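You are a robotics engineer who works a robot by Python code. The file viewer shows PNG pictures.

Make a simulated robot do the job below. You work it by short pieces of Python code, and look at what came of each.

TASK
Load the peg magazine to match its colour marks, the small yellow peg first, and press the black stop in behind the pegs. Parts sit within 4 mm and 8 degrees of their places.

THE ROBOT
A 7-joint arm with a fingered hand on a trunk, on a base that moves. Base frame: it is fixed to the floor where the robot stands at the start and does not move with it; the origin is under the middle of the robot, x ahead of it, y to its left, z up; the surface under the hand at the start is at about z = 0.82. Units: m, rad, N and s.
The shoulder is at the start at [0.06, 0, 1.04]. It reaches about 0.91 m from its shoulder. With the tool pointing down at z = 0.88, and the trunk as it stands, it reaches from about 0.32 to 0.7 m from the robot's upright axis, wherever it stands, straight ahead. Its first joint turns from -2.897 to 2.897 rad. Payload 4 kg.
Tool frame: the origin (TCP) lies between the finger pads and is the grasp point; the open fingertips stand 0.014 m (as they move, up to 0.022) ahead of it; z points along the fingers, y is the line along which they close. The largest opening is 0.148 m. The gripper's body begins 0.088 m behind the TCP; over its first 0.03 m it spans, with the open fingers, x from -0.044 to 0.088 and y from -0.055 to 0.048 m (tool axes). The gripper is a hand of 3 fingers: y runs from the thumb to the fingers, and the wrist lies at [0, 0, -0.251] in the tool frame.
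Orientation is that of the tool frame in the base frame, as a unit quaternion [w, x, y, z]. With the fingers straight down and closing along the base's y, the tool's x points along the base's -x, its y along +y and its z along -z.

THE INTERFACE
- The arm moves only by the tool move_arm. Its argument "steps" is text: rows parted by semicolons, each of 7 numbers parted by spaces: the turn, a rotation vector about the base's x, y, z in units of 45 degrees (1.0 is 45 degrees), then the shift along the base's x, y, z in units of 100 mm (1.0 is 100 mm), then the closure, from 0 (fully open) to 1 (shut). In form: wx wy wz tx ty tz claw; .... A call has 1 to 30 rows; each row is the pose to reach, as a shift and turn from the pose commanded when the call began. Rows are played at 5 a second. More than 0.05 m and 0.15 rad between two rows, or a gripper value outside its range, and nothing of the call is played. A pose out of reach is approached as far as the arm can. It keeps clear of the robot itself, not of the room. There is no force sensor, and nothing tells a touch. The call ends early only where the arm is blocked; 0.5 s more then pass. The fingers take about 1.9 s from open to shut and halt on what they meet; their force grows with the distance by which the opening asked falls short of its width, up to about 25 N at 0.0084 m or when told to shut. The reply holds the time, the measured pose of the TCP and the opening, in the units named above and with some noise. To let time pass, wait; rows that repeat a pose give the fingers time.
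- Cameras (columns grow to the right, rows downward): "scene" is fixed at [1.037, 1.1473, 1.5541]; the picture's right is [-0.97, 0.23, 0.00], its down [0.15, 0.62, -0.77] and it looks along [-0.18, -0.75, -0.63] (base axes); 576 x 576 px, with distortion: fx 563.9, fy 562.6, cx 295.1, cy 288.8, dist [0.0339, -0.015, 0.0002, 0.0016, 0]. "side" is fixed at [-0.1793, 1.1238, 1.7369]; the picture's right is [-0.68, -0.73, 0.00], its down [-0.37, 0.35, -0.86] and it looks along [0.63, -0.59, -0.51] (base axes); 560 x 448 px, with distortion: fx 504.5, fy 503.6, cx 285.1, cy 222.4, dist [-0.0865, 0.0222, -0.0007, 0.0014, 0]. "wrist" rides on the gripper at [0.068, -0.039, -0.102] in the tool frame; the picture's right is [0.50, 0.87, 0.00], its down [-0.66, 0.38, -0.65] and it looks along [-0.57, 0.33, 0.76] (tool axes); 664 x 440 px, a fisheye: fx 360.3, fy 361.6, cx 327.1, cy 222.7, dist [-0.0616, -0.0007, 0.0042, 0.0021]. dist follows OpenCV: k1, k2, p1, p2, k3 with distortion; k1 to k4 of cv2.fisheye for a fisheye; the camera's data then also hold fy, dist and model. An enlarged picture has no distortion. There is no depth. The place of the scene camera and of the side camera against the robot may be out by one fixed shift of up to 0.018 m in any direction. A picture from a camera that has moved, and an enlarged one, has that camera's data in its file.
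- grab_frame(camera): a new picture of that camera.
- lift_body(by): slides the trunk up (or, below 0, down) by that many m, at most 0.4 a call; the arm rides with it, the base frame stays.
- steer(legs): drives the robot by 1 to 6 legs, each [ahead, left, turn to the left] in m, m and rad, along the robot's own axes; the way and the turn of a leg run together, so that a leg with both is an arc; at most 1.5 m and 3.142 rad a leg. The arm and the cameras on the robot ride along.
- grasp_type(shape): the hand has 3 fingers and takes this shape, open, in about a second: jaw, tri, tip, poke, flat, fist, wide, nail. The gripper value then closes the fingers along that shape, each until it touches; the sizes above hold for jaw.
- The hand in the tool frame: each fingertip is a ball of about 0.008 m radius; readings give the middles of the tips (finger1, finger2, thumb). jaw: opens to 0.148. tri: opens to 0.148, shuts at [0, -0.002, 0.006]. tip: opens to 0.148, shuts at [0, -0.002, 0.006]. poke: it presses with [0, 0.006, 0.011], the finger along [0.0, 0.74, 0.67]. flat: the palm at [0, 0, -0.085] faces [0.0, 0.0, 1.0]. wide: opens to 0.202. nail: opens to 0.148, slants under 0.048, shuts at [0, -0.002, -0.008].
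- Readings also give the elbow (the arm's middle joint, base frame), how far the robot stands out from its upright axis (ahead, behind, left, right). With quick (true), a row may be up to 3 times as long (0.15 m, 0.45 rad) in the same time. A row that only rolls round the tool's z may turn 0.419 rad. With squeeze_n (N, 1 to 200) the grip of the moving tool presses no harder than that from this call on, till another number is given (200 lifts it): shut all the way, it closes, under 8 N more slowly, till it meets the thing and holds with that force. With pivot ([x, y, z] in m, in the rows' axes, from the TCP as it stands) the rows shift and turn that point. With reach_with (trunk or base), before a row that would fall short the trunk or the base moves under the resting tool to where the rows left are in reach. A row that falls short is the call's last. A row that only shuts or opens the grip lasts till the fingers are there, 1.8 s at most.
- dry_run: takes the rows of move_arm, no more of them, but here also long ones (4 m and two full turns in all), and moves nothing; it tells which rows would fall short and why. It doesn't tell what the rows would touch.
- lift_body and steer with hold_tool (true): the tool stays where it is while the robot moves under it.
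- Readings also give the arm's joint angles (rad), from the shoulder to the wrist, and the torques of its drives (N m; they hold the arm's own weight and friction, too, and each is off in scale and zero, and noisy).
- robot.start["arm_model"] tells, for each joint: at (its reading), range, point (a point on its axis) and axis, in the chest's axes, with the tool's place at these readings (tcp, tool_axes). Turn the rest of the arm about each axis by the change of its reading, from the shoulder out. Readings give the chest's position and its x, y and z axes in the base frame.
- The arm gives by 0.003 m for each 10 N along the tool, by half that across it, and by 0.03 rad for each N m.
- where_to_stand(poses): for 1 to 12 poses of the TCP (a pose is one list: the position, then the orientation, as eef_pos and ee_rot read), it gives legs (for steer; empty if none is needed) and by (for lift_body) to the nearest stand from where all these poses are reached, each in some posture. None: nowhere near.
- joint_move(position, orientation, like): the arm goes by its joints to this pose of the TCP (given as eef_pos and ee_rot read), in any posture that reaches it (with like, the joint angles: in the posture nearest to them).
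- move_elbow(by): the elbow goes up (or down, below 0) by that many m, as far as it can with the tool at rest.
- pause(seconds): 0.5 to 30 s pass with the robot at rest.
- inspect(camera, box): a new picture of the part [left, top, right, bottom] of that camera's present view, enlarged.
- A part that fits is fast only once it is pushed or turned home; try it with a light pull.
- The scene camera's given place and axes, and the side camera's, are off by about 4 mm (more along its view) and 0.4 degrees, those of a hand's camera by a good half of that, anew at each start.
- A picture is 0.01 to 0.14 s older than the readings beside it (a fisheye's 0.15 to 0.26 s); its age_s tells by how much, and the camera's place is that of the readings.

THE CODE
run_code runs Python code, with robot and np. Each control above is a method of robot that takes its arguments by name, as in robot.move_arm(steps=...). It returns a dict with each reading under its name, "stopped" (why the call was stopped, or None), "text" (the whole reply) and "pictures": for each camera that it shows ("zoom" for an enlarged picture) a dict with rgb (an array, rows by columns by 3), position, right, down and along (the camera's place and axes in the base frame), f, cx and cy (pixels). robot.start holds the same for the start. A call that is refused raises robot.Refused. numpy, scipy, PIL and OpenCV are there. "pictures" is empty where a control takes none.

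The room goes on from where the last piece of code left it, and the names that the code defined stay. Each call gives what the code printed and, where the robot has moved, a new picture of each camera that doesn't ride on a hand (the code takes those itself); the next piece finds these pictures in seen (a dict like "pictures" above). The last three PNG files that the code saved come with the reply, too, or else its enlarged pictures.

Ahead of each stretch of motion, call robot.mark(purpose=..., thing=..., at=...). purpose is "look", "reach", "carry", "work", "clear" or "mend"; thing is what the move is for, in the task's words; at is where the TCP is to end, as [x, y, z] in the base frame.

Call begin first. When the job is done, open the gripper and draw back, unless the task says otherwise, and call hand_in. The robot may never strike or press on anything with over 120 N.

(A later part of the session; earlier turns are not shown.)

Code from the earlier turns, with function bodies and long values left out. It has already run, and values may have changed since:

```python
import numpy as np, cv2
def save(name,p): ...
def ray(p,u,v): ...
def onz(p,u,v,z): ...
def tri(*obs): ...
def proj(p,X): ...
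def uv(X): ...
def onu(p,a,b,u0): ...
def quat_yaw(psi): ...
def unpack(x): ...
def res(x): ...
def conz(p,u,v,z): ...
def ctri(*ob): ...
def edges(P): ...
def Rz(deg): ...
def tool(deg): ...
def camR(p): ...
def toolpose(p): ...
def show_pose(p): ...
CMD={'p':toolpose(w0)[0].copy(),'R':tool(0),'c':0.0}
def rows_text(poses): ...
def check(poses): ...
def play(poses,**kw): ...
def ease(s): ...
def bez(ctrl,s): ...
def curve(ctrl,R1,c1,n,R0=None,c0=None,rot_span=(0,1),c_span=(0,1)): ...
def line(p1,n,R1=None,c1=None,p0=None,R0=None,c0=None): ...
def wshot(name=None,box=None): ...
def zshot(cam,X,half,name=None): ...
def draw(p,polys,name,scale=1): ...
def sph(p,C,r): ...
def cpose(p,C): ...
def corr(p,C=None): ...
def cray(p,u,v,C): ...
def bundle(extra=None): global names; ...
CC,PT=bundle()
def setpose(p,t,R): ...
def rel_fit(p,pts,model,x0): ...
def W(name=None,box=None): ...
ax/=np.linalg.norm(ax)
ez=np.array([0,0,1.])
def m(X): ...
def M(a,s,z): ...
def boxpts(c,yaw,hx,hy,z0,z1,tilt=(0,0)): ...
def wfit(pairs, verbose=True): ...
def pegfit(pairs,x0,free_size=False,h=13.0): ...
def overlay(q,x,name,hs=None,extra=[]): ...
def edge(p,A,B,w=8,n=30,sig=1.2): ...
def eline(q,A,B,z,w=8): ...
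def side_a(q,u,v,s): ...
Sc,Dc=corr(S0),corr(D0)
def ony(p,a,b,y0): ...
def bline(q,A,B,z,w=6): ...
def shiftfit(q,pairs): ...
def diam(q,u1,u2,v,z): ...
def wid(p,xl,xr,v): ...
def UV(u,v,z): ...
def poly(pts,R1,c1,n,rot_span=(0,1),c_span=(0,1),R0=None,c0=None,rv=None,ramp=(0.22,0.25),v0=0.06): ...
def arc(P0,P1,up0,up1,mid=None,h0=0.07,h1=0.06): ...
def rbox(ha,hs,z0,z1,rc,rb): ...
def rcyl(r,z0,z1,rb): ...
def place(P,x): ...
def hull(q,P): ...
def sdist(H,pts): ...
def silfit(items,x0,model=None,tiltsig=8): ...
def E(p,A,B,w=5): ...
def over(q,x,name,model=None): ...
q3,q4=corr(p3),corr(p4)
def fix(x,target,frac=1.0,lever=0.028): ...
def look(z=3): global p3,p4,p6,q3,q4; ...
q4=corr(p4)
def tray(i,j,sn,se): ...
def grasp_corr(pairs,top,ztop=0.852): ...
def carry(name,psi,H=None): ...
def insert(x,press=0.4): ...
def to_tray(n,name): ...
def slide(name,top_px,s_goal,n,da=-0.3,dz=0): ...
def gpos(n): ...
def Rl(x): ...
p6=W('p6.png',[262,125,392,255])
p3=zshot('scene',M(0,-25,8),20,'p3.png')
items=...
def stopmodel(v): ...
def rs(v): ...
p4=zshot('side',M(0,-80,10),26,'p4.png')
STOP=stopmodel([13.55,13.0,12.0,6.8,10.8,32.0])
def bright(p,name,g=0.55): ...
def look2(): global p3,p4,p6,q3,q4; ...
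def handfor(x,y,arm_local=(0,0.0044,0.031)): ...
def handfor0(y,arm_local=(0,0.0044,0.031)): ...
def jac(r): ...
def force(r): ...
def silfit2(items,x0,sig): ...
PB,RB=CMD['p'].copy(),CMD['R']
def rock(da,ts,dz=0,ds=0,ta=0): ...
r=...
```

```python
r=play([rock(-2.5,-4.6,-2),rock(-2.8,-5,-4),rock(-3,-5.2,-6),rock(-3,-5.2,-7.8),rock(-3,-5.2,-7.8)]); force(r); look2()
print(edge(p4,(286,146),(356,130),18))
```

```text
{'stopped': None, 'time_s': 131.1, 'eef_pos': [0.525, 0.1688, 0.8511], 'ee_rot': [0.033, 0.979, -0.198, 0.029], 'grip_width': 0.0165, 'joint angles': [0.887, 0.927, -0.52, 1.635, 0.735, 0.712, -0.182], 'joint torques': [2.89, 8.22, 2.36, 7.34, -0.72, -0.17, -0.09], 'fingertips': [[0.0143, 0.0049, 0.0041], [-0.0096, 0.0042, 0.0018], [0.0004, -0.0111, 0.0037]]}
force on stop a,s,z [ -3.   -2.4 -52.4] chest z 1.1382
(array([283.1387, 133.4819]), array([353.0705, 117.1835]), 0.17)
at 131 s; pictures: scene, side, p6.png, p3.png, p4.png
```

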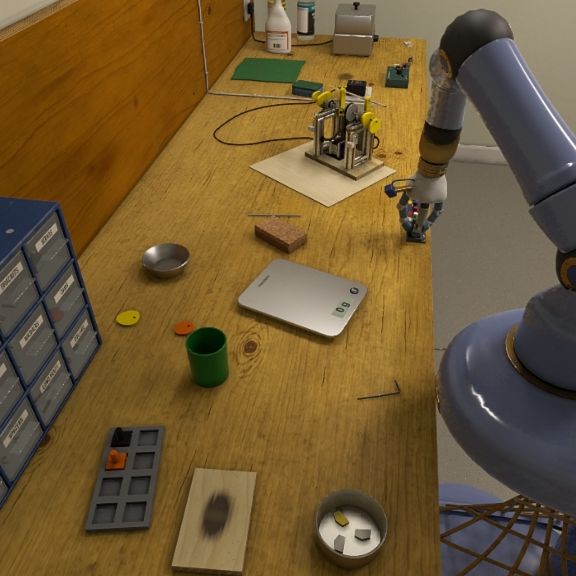

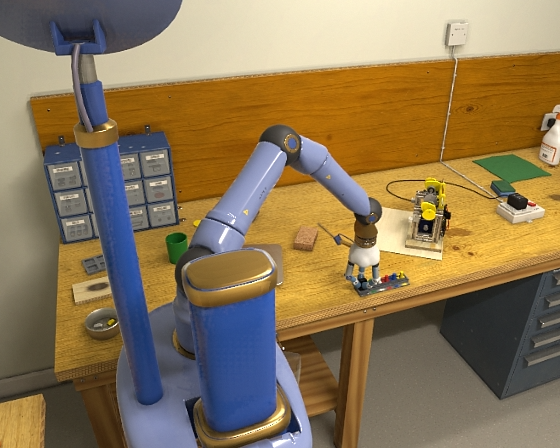

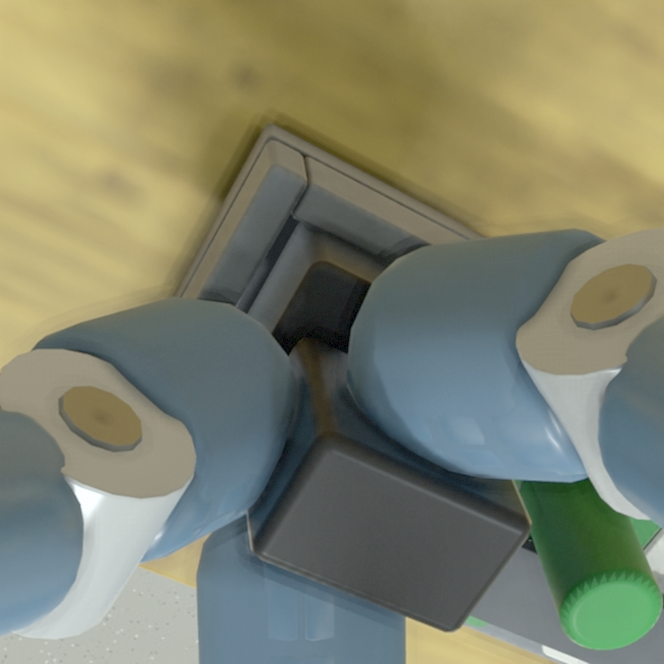

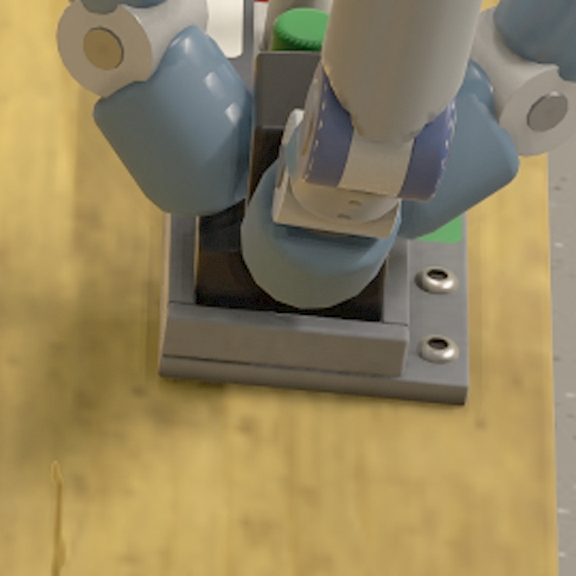

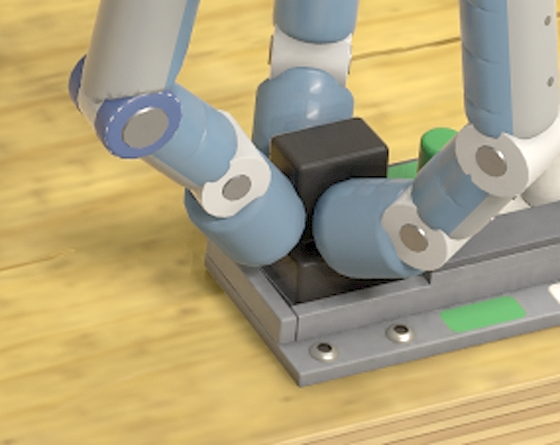

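```python
def tw(yaw,da,ts,dz,ta=0,ds=0):
    p,R,c=rock(da,ts,dz,ds,ta); Rz_=Rz(yaw); piv=p-0.0044*ax
    return (piv+Rz_.apply(p-piv),Rz_*R,c)
robot.mark(purpose='mend',thing='black stop',at=list(PB+0.012*ez))
r=play([tw(0,-2,-3.5,-2),tw(2,-1,-2,3),tw(4.5,-1,-1.5,3),tw(1.5,-1,-1.5,3),tw(-1.5,-1,-1.5,3),tw(-4.5,-1,-1.5,3),tw(-2,-1,-1.5,3),tw(0,-1,-1.5,3),tw(0,-1,-1.5,3)]); force(r); look2()
print(edge(p4,(286,146),(356,130),18))
```

```text
{'stopped': None, 'time_s': 133.0, 'eef_pos': [0.5274, 0.1697, 0.8524], 'ee_rot': [0.024, 0.98, -0.198, 0.001], 'grip_width': 0.0158, 'joint angles': [0.831, 0.946, -0.567, 1.613, 0.684, 0.74, -0.103], 'joint torques': [-0.23, -3.49, 1.03, 2.0, -0.09, 0.46, -0.14], 'fingertips': [[0.013, 0.0038, 0.0037], [-0.01, 0.0044, 0.0027], [0.0005, -0.0097, 0.0038]]}
force on stop a,s,z [  0.2   0.4 -28.7] chest z 1.1385
(array([283.103 , 133.3257]), array([353.0454, 117.0736]), 0.15)
at 133 s; pictures: scene, side, p6.png, p3.png, p4.png
```

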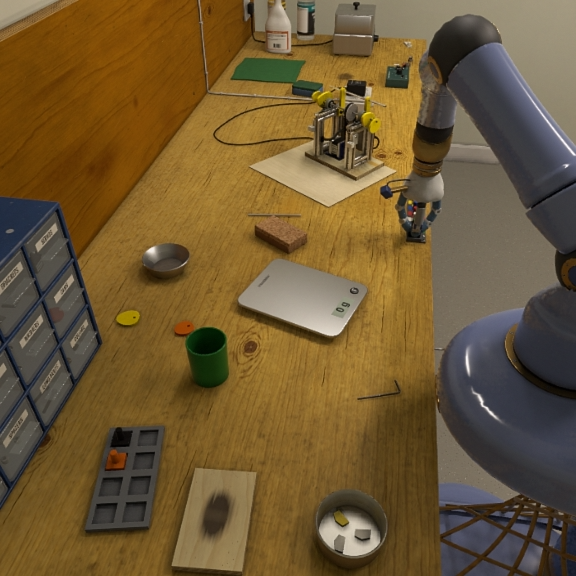

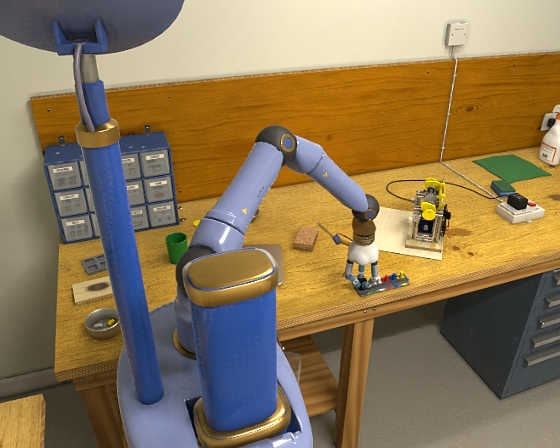

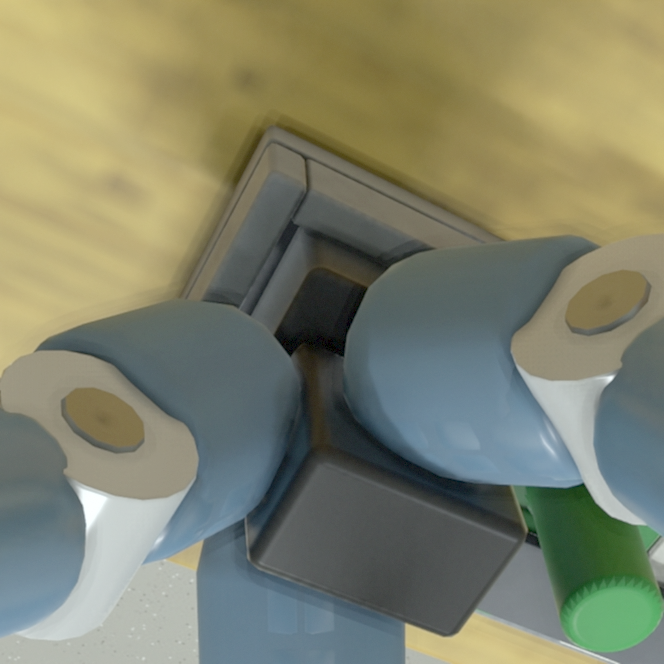

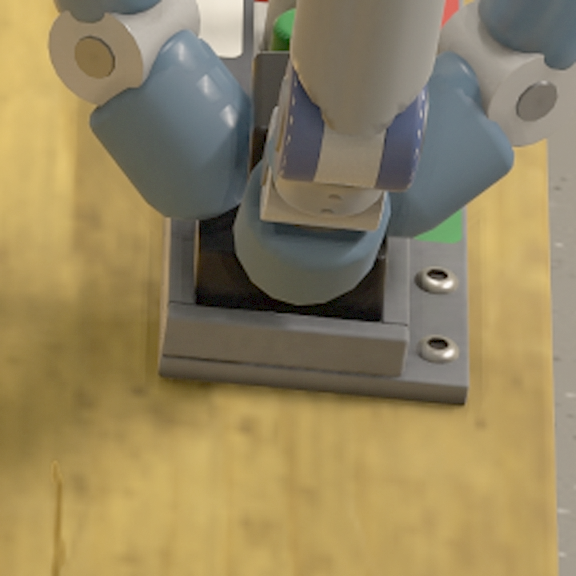

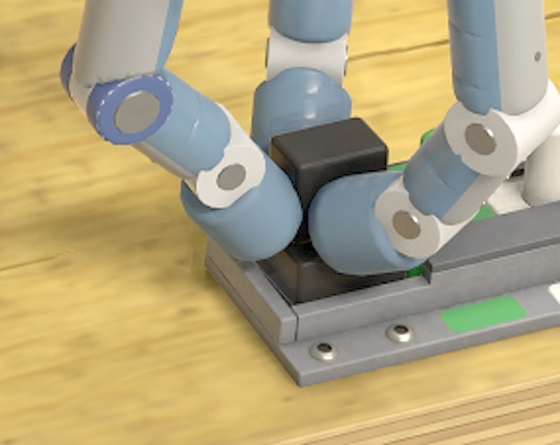

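```python
r=play([tw(0,-0.5,-1,7),tw(0,0,-0.5,12),tw(0,0.3,0,15),tw(0,0.3,0,17),tw(0,0.3,0,18.5),tw(0,0.3,0,18.5)]); force(r); look2()
print(edge(p4,(286,130),(356,114),18),CMD['p'])
```

```text
{'stopped': None, 'time_s': 134.3, 'eef_pos': [0.5273, 0.1701, 0.8554], 'ee_rot': [0.017, 0.98, -0.197, -0.01], 'grip_width': 0.0139, 'joint angles': [0.813, 0.946, -0.585, 1.604, 0.663, 0.763, -0.079], 'joint torques': [0.49, -17.29, -3.5, -4.43, 0.08, 0.06, -0.07], 'fingertips': [[0.0128, 0.0052, 0.0051], [-0.0102, 0.0023, 0.004], [0.0005, -0.0097, 0.0038]]}
force on stop a,s,z [-0.  -0.4 -0.4] chest z 1.1382
(array([285.2418, 126.683 ]), array([355.3952, 111.3539]), 0.16) [0.5272 0.1701 0.8556]
at 134 s; pictures: scene, side, p6.png, p3.png, p4.png
```

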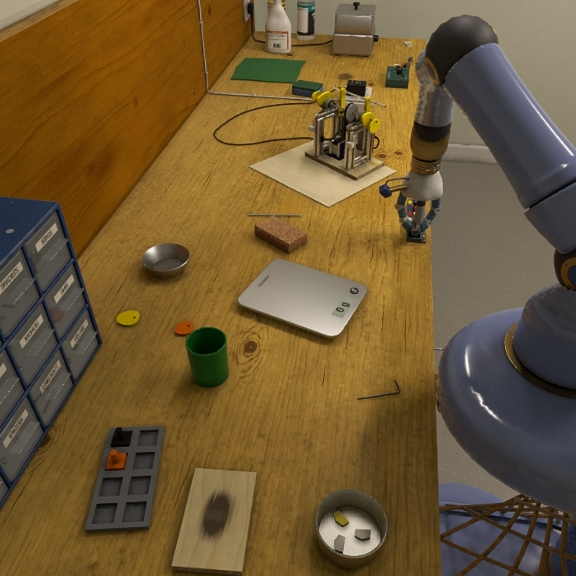

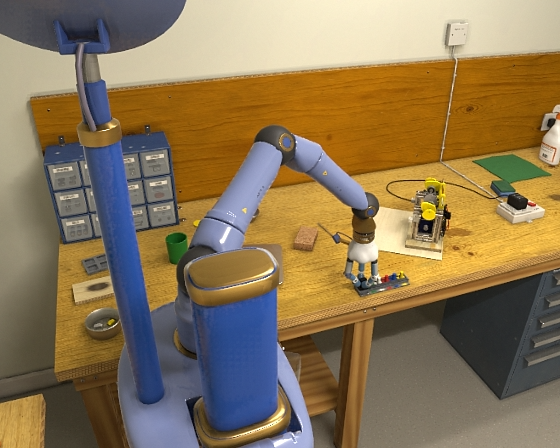

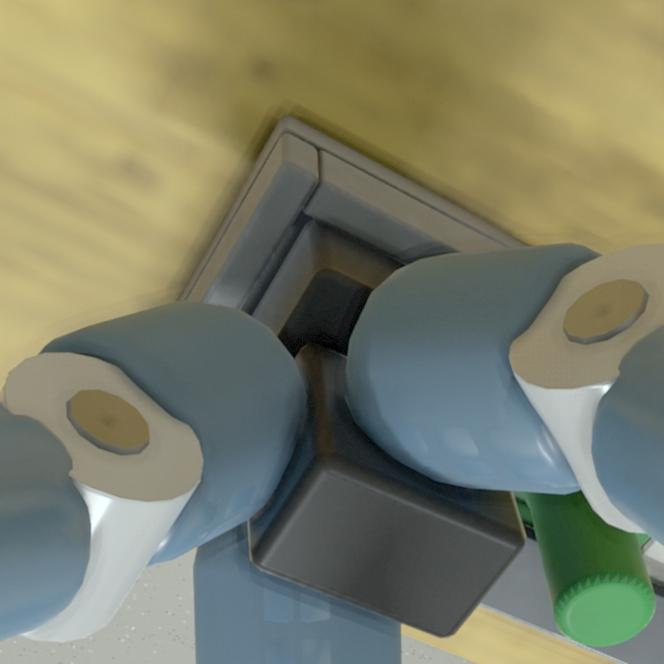

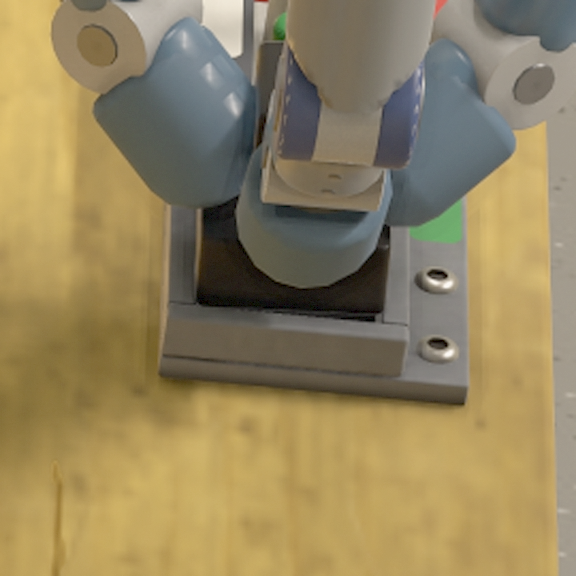

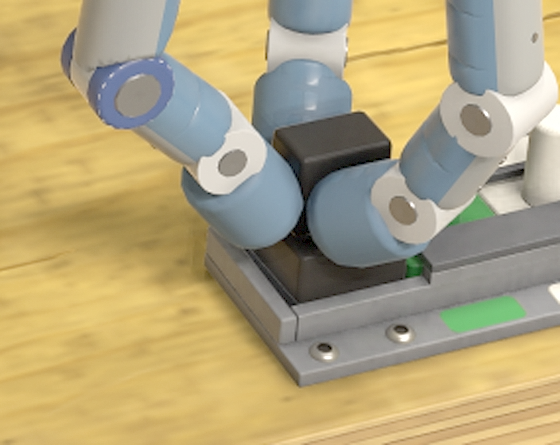

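```python
print('scale',[uv(onz(Sc,*q,0.83)) for q in [(277,260),(368,286),(337,338),(237,301)]])
print('brick',[uv(onz(Sc,*q,0.818)) for q in [(255,234),(290,252),(307,241)]],'mat corner',uv(PT['matc1']),'pocket',uv(M(0,-15,0)))
it=[(q3,'b',E(p3,(215,305),(368,312),3)),(q3,'b',E(p3,(197,290),(201,215),3)),(q3,'b',E(p3,(385,300),(389,250),3)),(q4,'f',E(p4,(285,127),(355,111),4)),(q4,'f',E(p4,(367,116),(386,138),3))]
x=silfit2(it,[0,-15,-1,0,0,0],[2,1,5,0.5,3,3])
rel=CMD['R'].inv().apply(place(np.array([[0,0,0.]]),x)[0]-CMD['p']); print('stop bottom in tool (command frame)',rel, m(CMD['p']))
```

```text
scale [array([0.708, 0.512, 0.83 ]), array([0.508, 0.568, 0.83 ]), array([0.553, 0.728, 0.83 ]), array([0.76 , 0.658, 0.83 ])]
brick [array([0.782, 0.406, 0.818]), array([0.689, 0.462, 0.818]), array([0.658, 0.414, 0.818])] mat corner [0.628 0.259 0.818] pocket [0.418 0.358 0.827]
[ -0.49 -15.12  -1.13  -0.94  -0.74   3.95] [0.09 0.37 0.16 0.31 0.81 0.5 ] [-0.09 -0.22 -0.08 -0.17 -0.25 -0.09  0.01 -0.16 -0.15 -0.07]
stop bottom in tool (command frame) [-0.0003  0.0041  0.0296] [ 0.14 -9.91 28.24]
at 134 s; pictures: none, as the robot has not moved
```

```python
import inspect as _i
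print(CMD)
look2()
for nm,q in [('p3',p3),('q3',q3),('p4',p4),('q4',q4),('p6',p6)]:
    print(nm, type(q), q.keys() if hasattr(q,'keys') else None)
```

```text
{'p': array([0.5272, 0.1701, 0.8556]), 'R': Rotation.from_matrix(array([[ 0.9231, -0.3838, -0.0259],
                            [-0.3845, -0.9226, -0.0309],
                            [-0.012 ,  0.0384, -0.9992]])), 'c': 1.0}
p3 <class 'dict'> dict_keys(['position', 'right', 'down', 'along', 'f', 'cx', 'cy', 'age_s', 'rgb', 'cam'])
q3 <class 'dict'> dict_keys(['position', 'right', 'down', 'along', 'f', 'cx', 'cy', 'age_s', 'rgb', 'cam'])
p4 <class 'dict'> dict_keys(['position', 'right', 'down', 'along', 'f', 'cx', 'cy', 'age_s', 'rgb', 'cam'])
q4 <class 'dict'> dict_keys(['position', 'right', 'down', 'along', 'f', 'cx', 'cy', 'age_s', 'rgb', 'cam'])
p6 <class 'dict'> dict_keys(['position', 'right', 'down', 'along', 'f', 'cx', 'cy', 'age_s', 'rgb', 'cam', 'raw'])
at 134 s; pictures: p6.png, p3.png, p4.png
```

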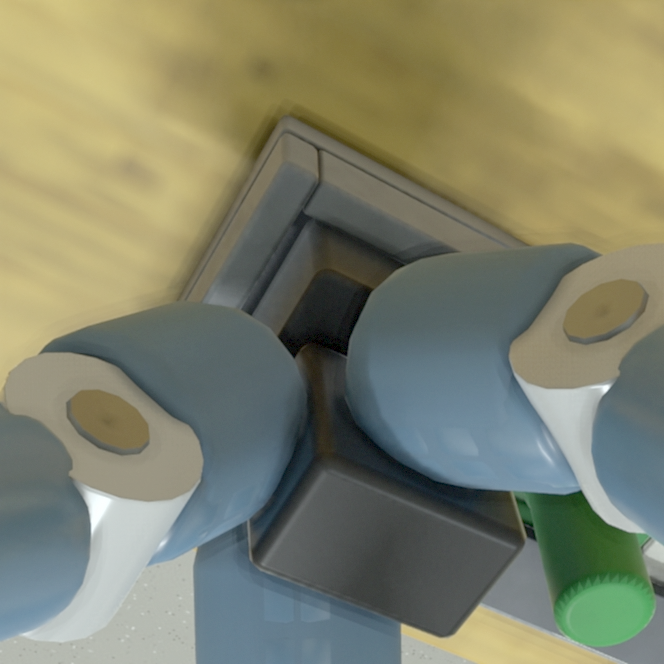

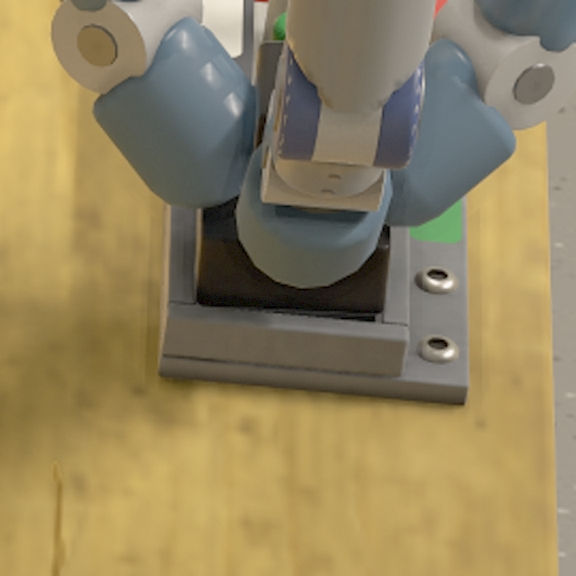

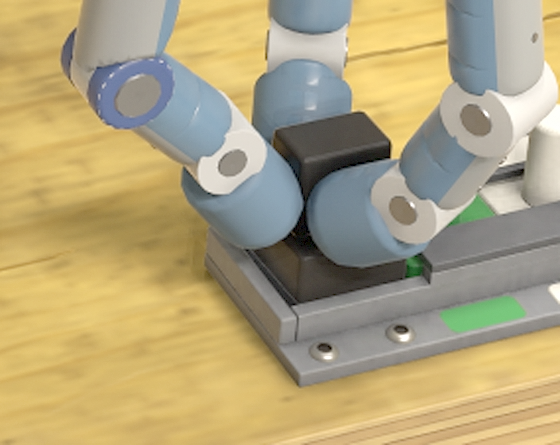

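```python
from scipy.spatial.transform import Rotation as Rot
x_now=np.array([-0.5,-15.1,-1.1,-0.9,-0.7,3.5])
tgt=m(UV(0.49,0.33,0.8172)); print('set-down in m',tgt)
for yaw in (45,-45):
    y=np.array([tgt[0],tgt[1],-10.1,yaw,0,0])
    out=handfor(x_now,y,arm_local=(-0.0003,0.0041,0.0296))
    p,R=out[0],out[1]
    print(yaw,p,m(p),'tool z',R.apply([0,0,1]),'rel',np.degrees((R*tool(-202.6+yaw).inv()).as_rotvec()))
r=robot.pause(seconds=0.5) if False else None
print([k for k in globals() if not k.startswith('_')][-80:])
print(robot.start['arm_model'])
```

```text
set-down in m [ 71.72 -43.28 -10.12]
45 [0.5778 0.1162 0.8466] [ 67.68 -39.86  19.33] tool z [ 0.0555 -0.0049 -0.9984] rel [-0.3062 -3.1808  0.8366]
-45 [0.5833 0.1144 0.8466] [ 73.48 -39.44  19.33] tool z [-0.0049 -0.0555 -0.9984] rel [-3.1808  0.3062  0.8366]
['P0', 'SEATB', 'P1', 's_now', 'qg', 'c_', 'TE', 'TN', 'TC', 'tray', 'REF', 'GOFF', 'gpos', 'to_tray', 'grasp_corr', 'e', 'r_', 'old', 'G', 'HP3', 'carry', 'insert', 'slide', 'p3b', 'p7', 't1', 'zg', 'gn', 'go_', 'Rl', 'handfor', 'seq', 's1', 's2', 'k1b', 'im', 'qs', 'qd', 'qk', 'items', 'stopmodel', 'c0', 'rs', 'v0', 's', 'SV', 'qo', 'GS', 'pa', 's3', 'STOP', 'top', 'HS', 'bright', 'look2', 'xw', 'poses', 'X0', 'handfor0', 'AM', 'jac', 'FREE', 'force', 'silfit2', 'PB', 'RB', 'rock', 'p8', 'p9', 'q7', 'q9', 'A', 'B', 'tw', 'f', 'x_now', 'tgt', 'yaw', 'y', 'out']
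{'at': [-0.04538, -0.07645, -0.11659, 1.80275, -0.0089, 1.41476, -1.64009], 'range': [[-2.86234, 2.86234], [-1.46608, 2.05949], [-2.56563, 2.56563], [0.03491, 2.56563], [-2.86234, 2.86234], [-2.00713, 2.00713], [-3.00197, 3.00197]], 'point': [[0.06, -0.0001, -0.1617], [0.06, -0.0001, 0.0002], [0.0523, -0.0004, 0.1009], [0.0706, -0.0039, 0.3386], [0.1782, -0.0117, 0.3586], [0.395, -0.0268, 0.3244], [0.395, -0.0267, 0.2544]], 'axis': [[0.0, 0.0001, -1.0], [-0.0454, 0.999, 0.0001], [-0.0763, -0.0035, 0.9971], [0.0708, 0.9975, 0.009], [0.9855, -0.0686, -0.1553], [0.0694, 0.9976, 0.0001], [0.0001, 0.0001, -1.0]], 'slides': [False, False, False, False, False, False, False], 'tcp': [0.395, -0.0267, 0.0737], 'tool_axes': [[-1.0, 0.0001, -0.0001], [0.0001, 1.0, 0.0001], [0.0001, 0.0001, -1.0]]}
at 134 s; pictures: none, as the robot has not moved
```

```python
x_now=np.array([-0.5,-15.1,-1.1,-0.9,-0.7,3.2])
ySD=np.array([72,-35,-10.1,45,0,0])
pS,RS=handfor(x_now,ySD,arm_local=(-0.0003,0.0041,0.0296))[:2]
pts=arc(CMD['p'],pS,0.010,0.012,h0=0.02,h1=0.025)
print(type(pts),len(pts)); 
poses=poly(pts,RS,1.0,12,rot_span=(0.25,0.9))
for p,R,c in poses: print(np.round(m(p),1), np.round(np.degrees((R*CMD['R'].inv()).as_rotvec()),1),c)
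print(check(poses))
extra=line(pS,6,R1=tool(-247.6),p0=pS,R0=RS,c0=1.0)
d=robot.dry_run(steps=rows_text(poses+extra)); print(d['text'][:900])
```

```text
<class 'list'> 302
[ 0.1 -9.9 30.2] [0. 0. 0.] 1.0
[ 0.1 -9.9 37.4] [0. 0. 0.] 1.0
[  5.4 -11.6  46.5] [0. 0. 0.] 1.0
[ 15.6 -14.8  50.5] [ 0.1 -0.2  3.2] 1.0
[ 26.6 -18.3  51.8] [ 0.1 -0.6  8.8] 1.0
[ 37.6 -21.8  51.4] [ 0.3 -1.1 15.9] 1.0
[ 48.4 -25.3  49.3] [ 0.4 -1.7 23.7] 1.0
[ 58.6 -28.6  45.1] [ 0.5 -2.3 31.5] 1.0
[ 66.6 -31.1  37.4] [ 0.6 -2.7 38.4] 1.0
[ 68.1 -31.6  27. ] [ 0.7 -3.1 43.5] 1.0
[ 68.1 -31.6  20.9] [ 0.7 -3.3 45.9] 1.0
[ 68.1 -31.6  19.3] [ 0.7 -3.3 45.9] 1.0
[np.float64(0.011551604951900175), 0.1372571521976206]
every row is in reach
fingertips at the last pose, as now bent (base frame): [[0.583, 0.109, 0.841], [0.576, 0.131, 0.842], [0.591, 0.127, 0.842]]
at 134 s; pictures: scene, side
```

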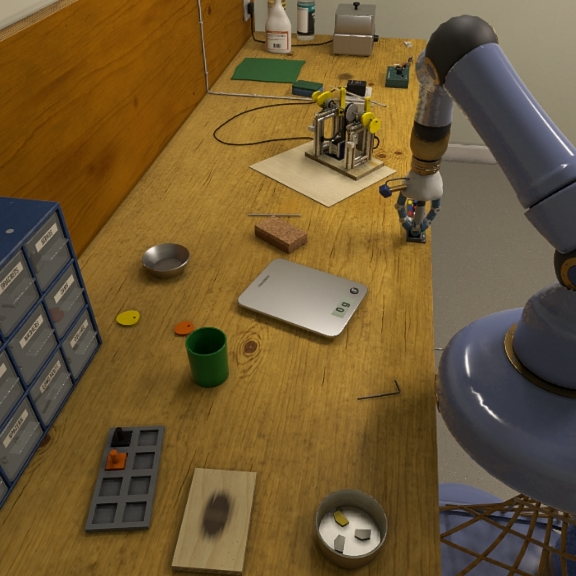

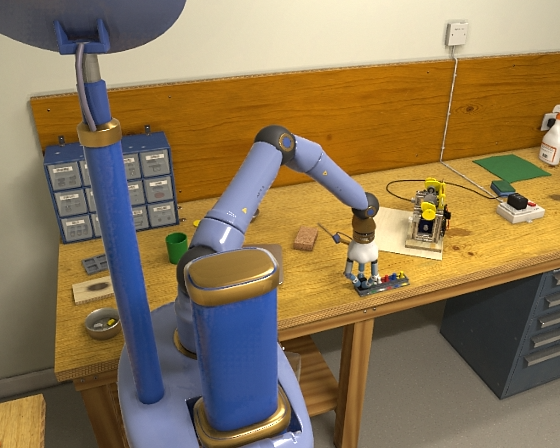

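```python
robot.mark(purpose='mend',thing='black stop',at=list(map(float,pS)))
r=play(poses+[poses[-1]],squeeze_n=12)
print(r['stopped'],m(np.array(r['eef_pos'])), r.keys())
force(r)
Xs=M(72,-35,5)
p6=W('p6'); bright(p6,'p6')
p3=zshot('scene',Xs,0.045,'p3'); p4=zshot('side',Xs,0.045,'p4')
```

```text
{'stopped': None, 'time_s': 137.0, 'eef_pos': [0.5821, 0.1237, 0.8465], 'ee_rot': [0.008, 0.98, 0.2, 0.023], 'grip_width': 0.0123, 'joint angles': [0.909, 1.037, -0.4, 1.328, 0.517, 0.873, -0.667], 'joint torques': [0.31, -19.3, -2.67, -4.77, 0.1, 0.01, 0.02], 'fingertips': [[0.0139, 0.0047, 0.005], [-0.0106, 0.0047, 0.0038], [-0.0006, -0.0105, 0.0057]]}
None [ 68.78 -31.3   19.18] dict_keys(['stopped', 'text', 'time_s', 'eef_pos', 'ee_rot', 'grip_width', 'shape', 'fingertips', 'joint angles', 'joint torques', 'elbow', "joints allow a turn about the tool's z of", 'trunk travel left (down, up)', 'robot x, y, heading', 'stands out', 'chest position', 'chest axes', 'pictures'])
force on stop a,s,z [0.5 0.9 3.2] chest z 1.1386
Traceback (most recent call last):
  File "code109", line 6, in <module>
    p6=W('p6'); bright(p6,'p6')
  File "code19", line 5, in W
    p=wshot(name,box); setpose(p,CMD['p'],CMD['R']); return p
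  File "code13", line 55, in wshot
    if name: save(name,p)
             ~~~~^^^^^^^^
  File "code1", line 9, in save
    Image.fromarray(np.asarray(p['rgb']).astype(np.uint8)).save(name)
    ~~~~~~~~~~~~~~~~~~~~~~~~~~~~~~~~~~~~~~~~~~~~~~~~~~~~~~~~~~~^^^^^^
ValueError: unknown file extension:
at 137 s; pictures: scene, side
```

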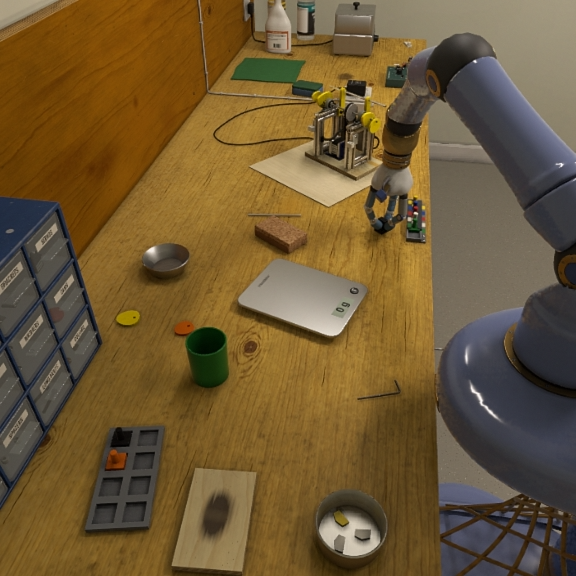

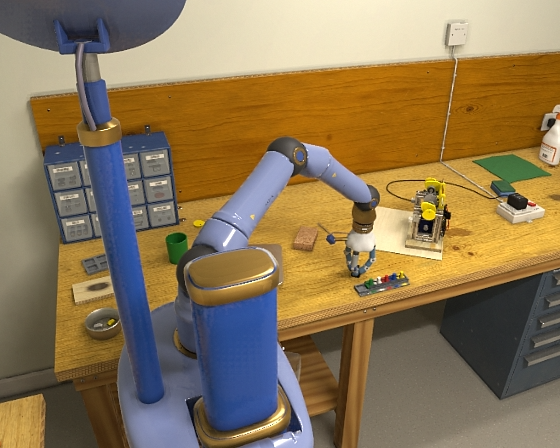

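```python
Xs=M(72,-35,5)
p3=zshot('scene',Xs,0.045,'p3.png'); p4=zshot('side',Xs,0.045,'p4.png')
pk=zshot('side',M(0,-18,0),0.04,'pk.png')
print(r['fingertips'],r['shape'],r["joints allow a turn about the tool's z of"])
```

```text
[[0.0139, 0.0047, 0.005], [-0.0106, 0.0047, 0.0038], [-0.0006, -0.0105, 0.0057]] jaw [4.014, -3.142]
at 137 s; pictures: p3.png, p4.png, pk.png
```

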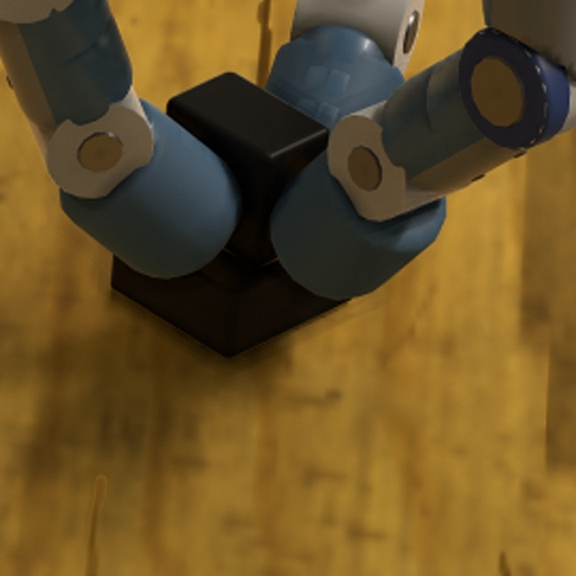

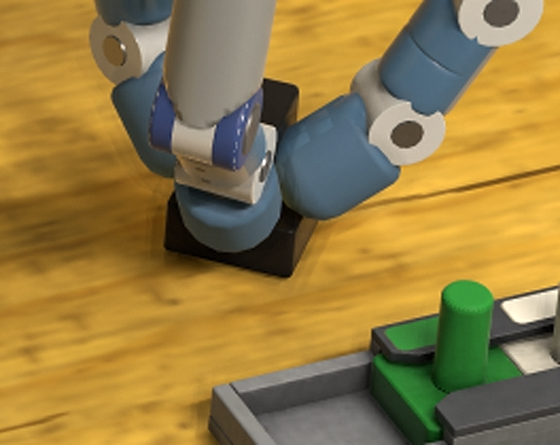

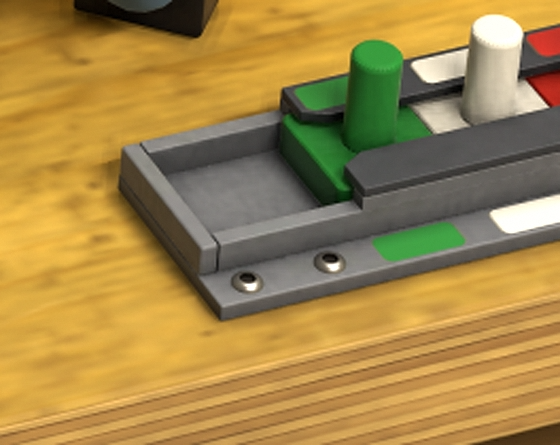

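```python
pG=M(68.8,-38.8,0); pG[2]=0.8485
RG=tool(-247.85)
p0=CMD['p'].copy(); R0=CMD['R']
Rv=tool(-157.0)
pm=M(70.5,-33.5,0); pm[2]=0.849
poses=[(p0,R0,0.85),(p0+np.array([0,0,0.0005]),R0,0.72)]
# flowing turn: rotation eased in, the tilt taken out on the way
from scipy.spatial.transform import Slerp
sl=Slerp([0,1],Rot.concatenate([R0,RG]))
N=13
w=np.array([0.25,0.7]+[1]*(N-4)+[0.8,0.4]); t=np.cumsum(w)/w.sum()
for k,tt in enumerate(t):
    pp=(1-tt)**2*p0+2*tt*(1-tt)*pm+tt**2*pG
    poses.append((pp,sl(tt),0.72))
print(check(poses))
robot.mark(purpose='mend',thing='black stop',at=list(map(float,pG)))
r=play(poses+[poses[-1]])
print(r['stopped'],m(np.array(r['eef_pos'])),r['fingertips'])
p6=W('p6.png'); bright(p6,'p6.png')
p3=zshot('scene',Xs,0.045,'p3.png'); p4=zshot('side',Xs,0.045,'p4.png')
```

```text
[np.float64(0.0008796539337181179), 0.14264646305090478]
{'stopped': None, 'time_s': 141.5, 'eef_pos': [0.5799, 0.1166, 0.8492], 'ee_rot': [-0.003, 0.829, -0.559, 0.001], 'grip_width': 0.0405, 'joint angles': [0.744, 1.148, -0.707, 1.267, 0.784, 1.005, 0.815], 'joint torques': [0.24, -18.59, -4.56, -4.49, 0.02, 0.03, -0.05], 'fingertips': [[0.0249, 0.0131, 0.0057], [-0.0246, 0.014, 0.0061], [-0.0004, -0.0287, 0.0065]]}
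None [ 69.51 -38.7   21.88] [[0.0249, 0.0131, 0.0057], [-0.0246, 0.014, 0.0061], [-0.0004, -0.0287, 0.0065]]
at 142 s; pictures: scene, side, p6.png, p3.png, p4.png
```

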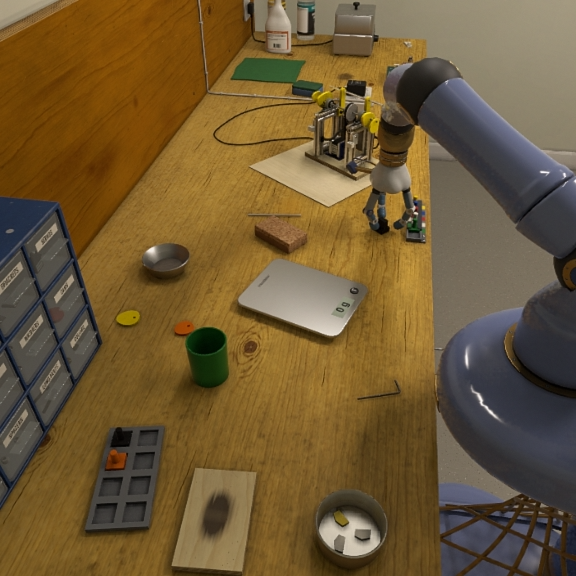

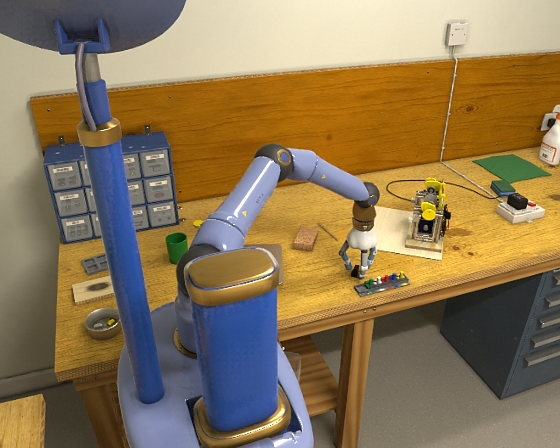

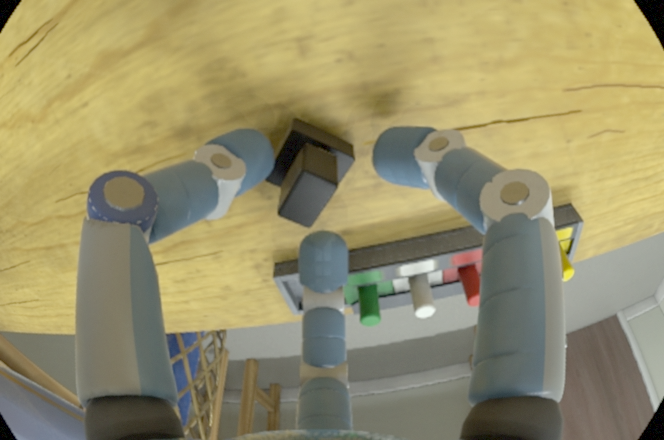

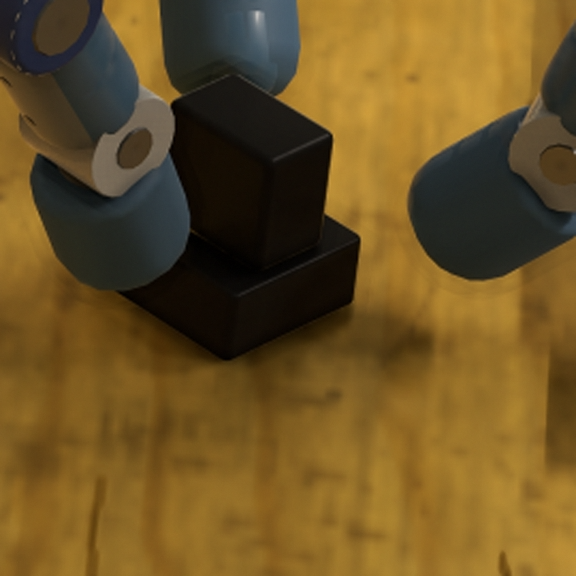

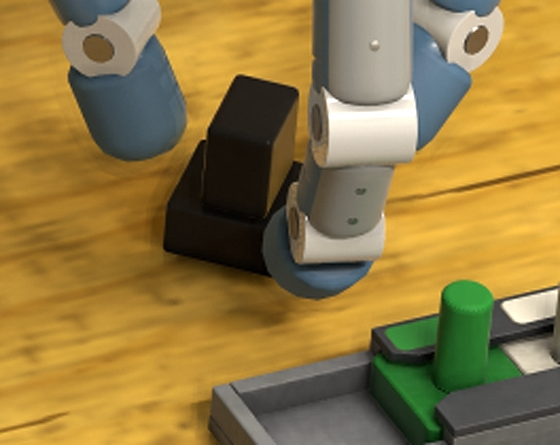

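```python
p6=W('p6.png',[255,105,385,235]); bright(p6,'p6.png',0.5)
q3=corr(p3); q4=corr(p4)
x0=np.array([72,-35,-10.1,45,0,0.])
over(q3,x0,'o3.png',STOP); over(p6,x0,'o6.png',STOP)
print(p6['f'],p6['position'],p6['rgb'].shape)
```

```text
1736.2 [0.6412 0.0686 0.9505] (664, 664, 3)
at 142 s; pictures: p6.png, o3.png, o6.png
```

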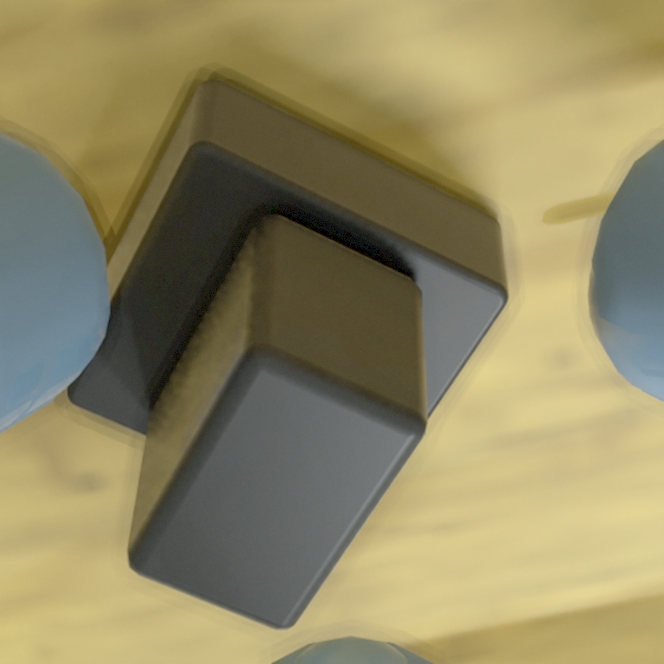

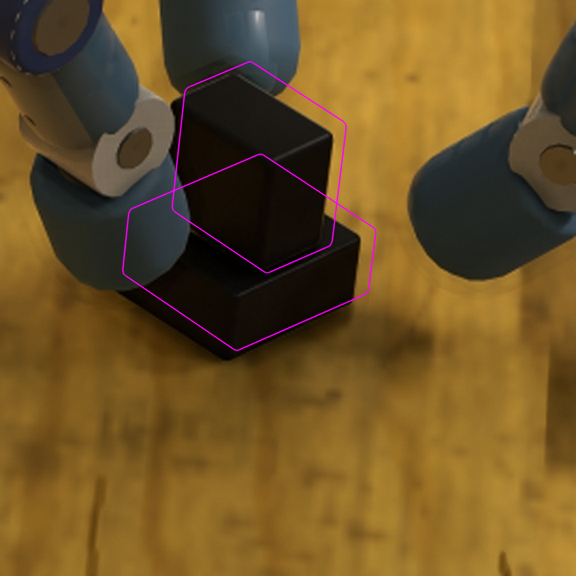

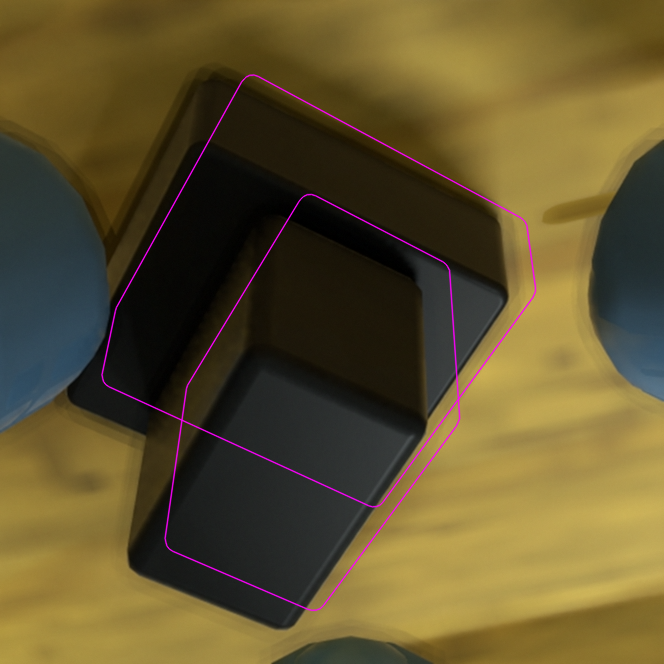

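```python
for it in items[:4]:
    print([ (type(e).__name__, getattr(e,'shape',None) if not isinstance(e,str) else e) for e in it])
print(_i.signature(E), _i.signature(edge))
print(E(p6,(215,78),(485,205),10)[:3])
```

```text
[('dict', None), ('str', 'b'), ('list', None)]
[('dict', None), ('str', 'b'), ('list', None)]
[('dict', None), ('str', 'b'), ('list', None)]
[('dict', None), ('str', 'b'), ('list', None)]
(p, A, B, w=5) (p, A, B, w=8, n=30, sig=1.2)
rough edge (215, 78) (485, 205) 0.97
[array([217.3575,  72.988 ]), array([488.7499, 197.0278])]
at 142 s; pictures: none, as the robot has not moved
```

```python
its=[(p6,'b',E(p6,(225,85),(485,211),4)),(p6,'b',E(p6,(196,93),(115,252),4)),(p6,'b',E(p6,(498,307),(437,404),4)),(p6,'b',E(p6,(78,407),(138,434),4)),
     (p6,'f',E(p6,(140,574),(275,627),4)),(p6,'f',E(p6,(298,617),(418,440),4)),(p6,'f',E(p6,(144,447),(130,548),4)),
     (q3,'b',E(q3,(135,300),(220,356),4)),(q3,'b',E(q3,(238,355),(345,308),4)),(q3,'f',E(q3,(280,102),(326,129),4)),
     (q4,'b',E(q4,(170,251),(260,273),4)),(q4,'f',E(q4,(244,77),(292,85),4)),(q4,'f',E(q4,(232,84),(210,125),4))]
xs=silfit(its,np.array([74,-33,-10.1,45,0,0.]),model=STOP,tiltsig=0.3)
print(xs)
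xs=np.array(xs if not isinstance(xs,tuple) else xs[0])
over(p6,xs,'o6.png',STOP); over(q3,xs,'o3.png',STOP); over(q4,xs,'o4.png',STOP)
```

```text
a,s,z,yaw,tilt_a,tilt_s [ 72.49 -32.08  -9.73  46.67  -0.66  -0.74] sd [0.08 0.07 0.05 0.24 0.2  0.22] res mm [ 0.48  0.87  0.11  0.12  0.96  1.09  0.65  0.65  0.68  0.78  0.98  0.97  0.01 -0.08  1.2   0.98 -0.46 -0.58 -1.29 -1.13 -0.07 -0.18 -0.16 -0.14
  0.43  0.43]
[ 72.4943 -32.084   -9.7288  46.6715  -0.6575  -0.7415]
at 142 s; pictures: o6.png, o3.png, o4.png
```

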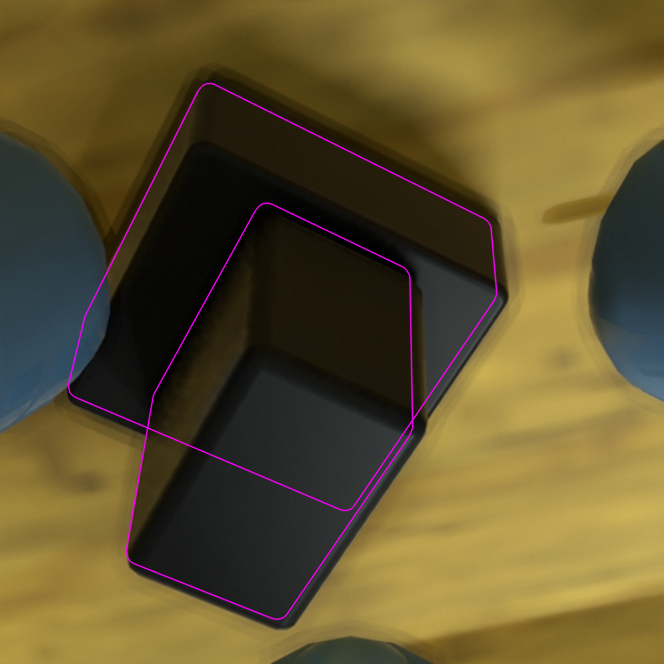

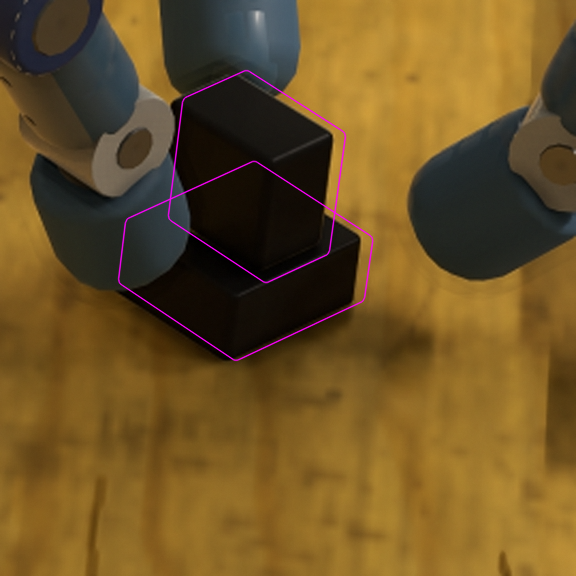

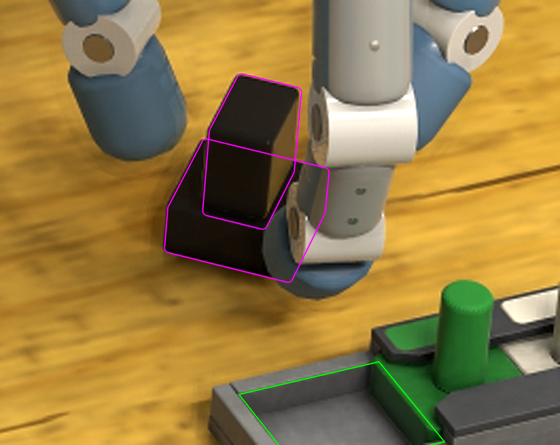

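```python
xw=np.array(silfit(its[:7],xs,model=STOP,tiltsig=0.1))
xf=np.array(silfit(its[7:]+[(q3,'b',E(q3,(358,245),(353,298),3)),(q3,'f',E(q3,(331,145),(325,208),3)),(q4,'b',E(q4,(180,143),(167,203),4))],xs,model=STOP,tiltsig=0.1))
for nm,x in [('wrist',xw),('fixed',xf)]:
    top=M(x[0],x[1],x[2]+32)
    print(nm,'top in tool',CMD['R'].inv().apply(top-CMD['p'])*1000, 'measured tcp',CMD['R'].inv().apply(top-np.array(r['eef_pos']))*1000)
over(p6,xw,'o6.png',STOP); over(q3,xf,'o3.png',STOP); over(q4,xf,'o4.png',STOP)
```

```text
a,s,z,yaw,tilt_a,tilt_s [ 74.96 -33.38  -4.83  46.86  -0.02   0.02] sd [0.21 0.1  0.32 0.28 0.1  0.1 ] res mm [-0.14  0.2  -0.12 -0.01  0.05  0.12  0.05  0.07 -0.09 -0.03 -0.1  -0.02  0.11  0.08]
rough edge (180, 143) (167, 203) 2.12
a,s,z,yaw,tilt_a,tilt_s [ 74.05 -31.45 -10.18  51.14   0.17  -0.27] sd [0.07 0.09 0.08 0.32 0.1  0.1 ] res mm [-0.65  0.3  -0.75  0.33  0.04 -0.39 -0.34  0.37 -0.2  -0.13 -1.27 -0.14  0.02  0.2  -0.03 -0.04  2.13 -0.76]
wrist top in tool [ 0.5234 -8.1909 -5.9831] measured tcp [ 0.0942 -7.6181 -5.2831]
fixed top in tool [-1.4896 -8.9073 -0.6335] measured tcp [-1.9188 -8.3345  0.0665]
at 142 s; pictures: o6.png, o3.png, o4.png
```

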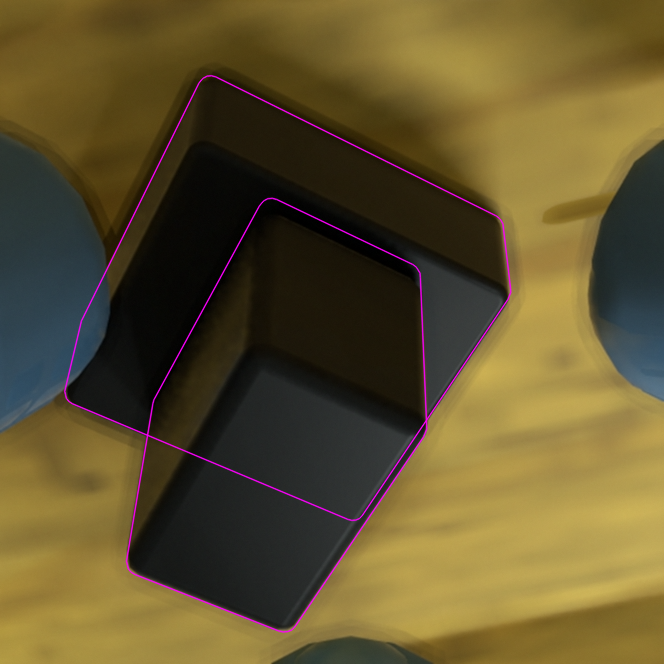

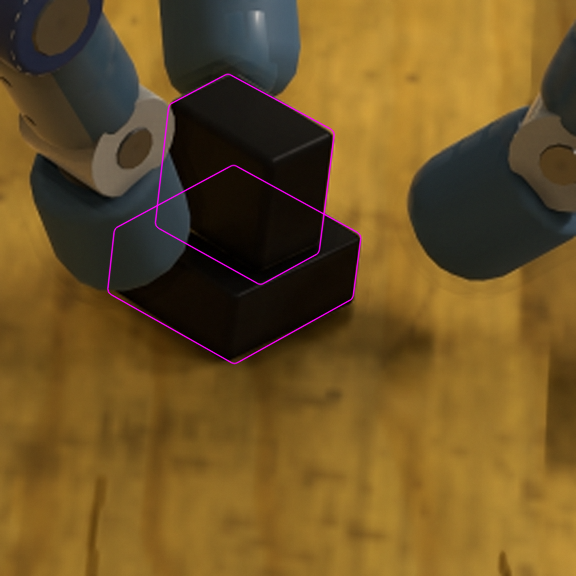

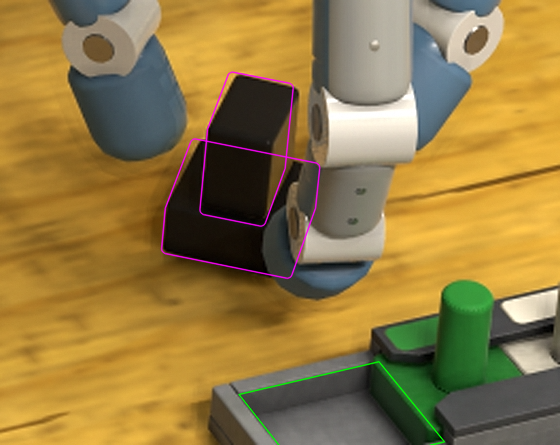

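```python
pG2=CMD['p']+CMD['R'].apply([-0.002,-0.0038,0]); pG2[2]=0.8478
RG2=tool(-247.85+1.8)
robot.mark(purpose='reach',thing='black stop',at=list(map(float,pG2)))
poses=line(pG2,2,R1=RG2,c1=0.76)+[(pG2,RG2,0.79),(pG2,RG2,1.0),(pG2,RG2,1.0)]
r=play(poses,squeeze_n=12)
print(r['stopped'],m(np.array(r['eef_pos'])),r['fingertips'])
p3=zshot('scene',Xs,0.045,'p3.png'); p4=zshot('side',Xs,0.045,'p4.png')
p6=W('p6.png',[255,105,385,235]); bright(p6,'p6.png',0.5)
```

```text
{'stopped': None, 'time_s': 143.7, 'eef_pos': [0.5828, 0.1204, 0.8467], 'ee_rot': [-0.002, 0.838, -0.545, 0.002], 'grip_width': 0.0178, 'joint angles': [0.724, 1.147, -0.726, 1.292, 0.808, 1.002, 0.77], 'joint torques': [0.28, -18.66, -4.7, -4.46, 0.05, 0.11, 0.0], 'fingertips': [[0.0101, 0.0078, 0.0044], [-0.0106, 0.0097, 0.005], [-0.0006, -0.0165, 0.0056]]}
None [ 70.71 -34.07  19.38] [[0.0101, 0.0078, 0.0044], [-0.0106, 0.0097, 0.005], [-0.0006, -0.0165, 0.0056]]
at 144 s; pictures: scene, side, p3.png, p4.png, p6.png
```

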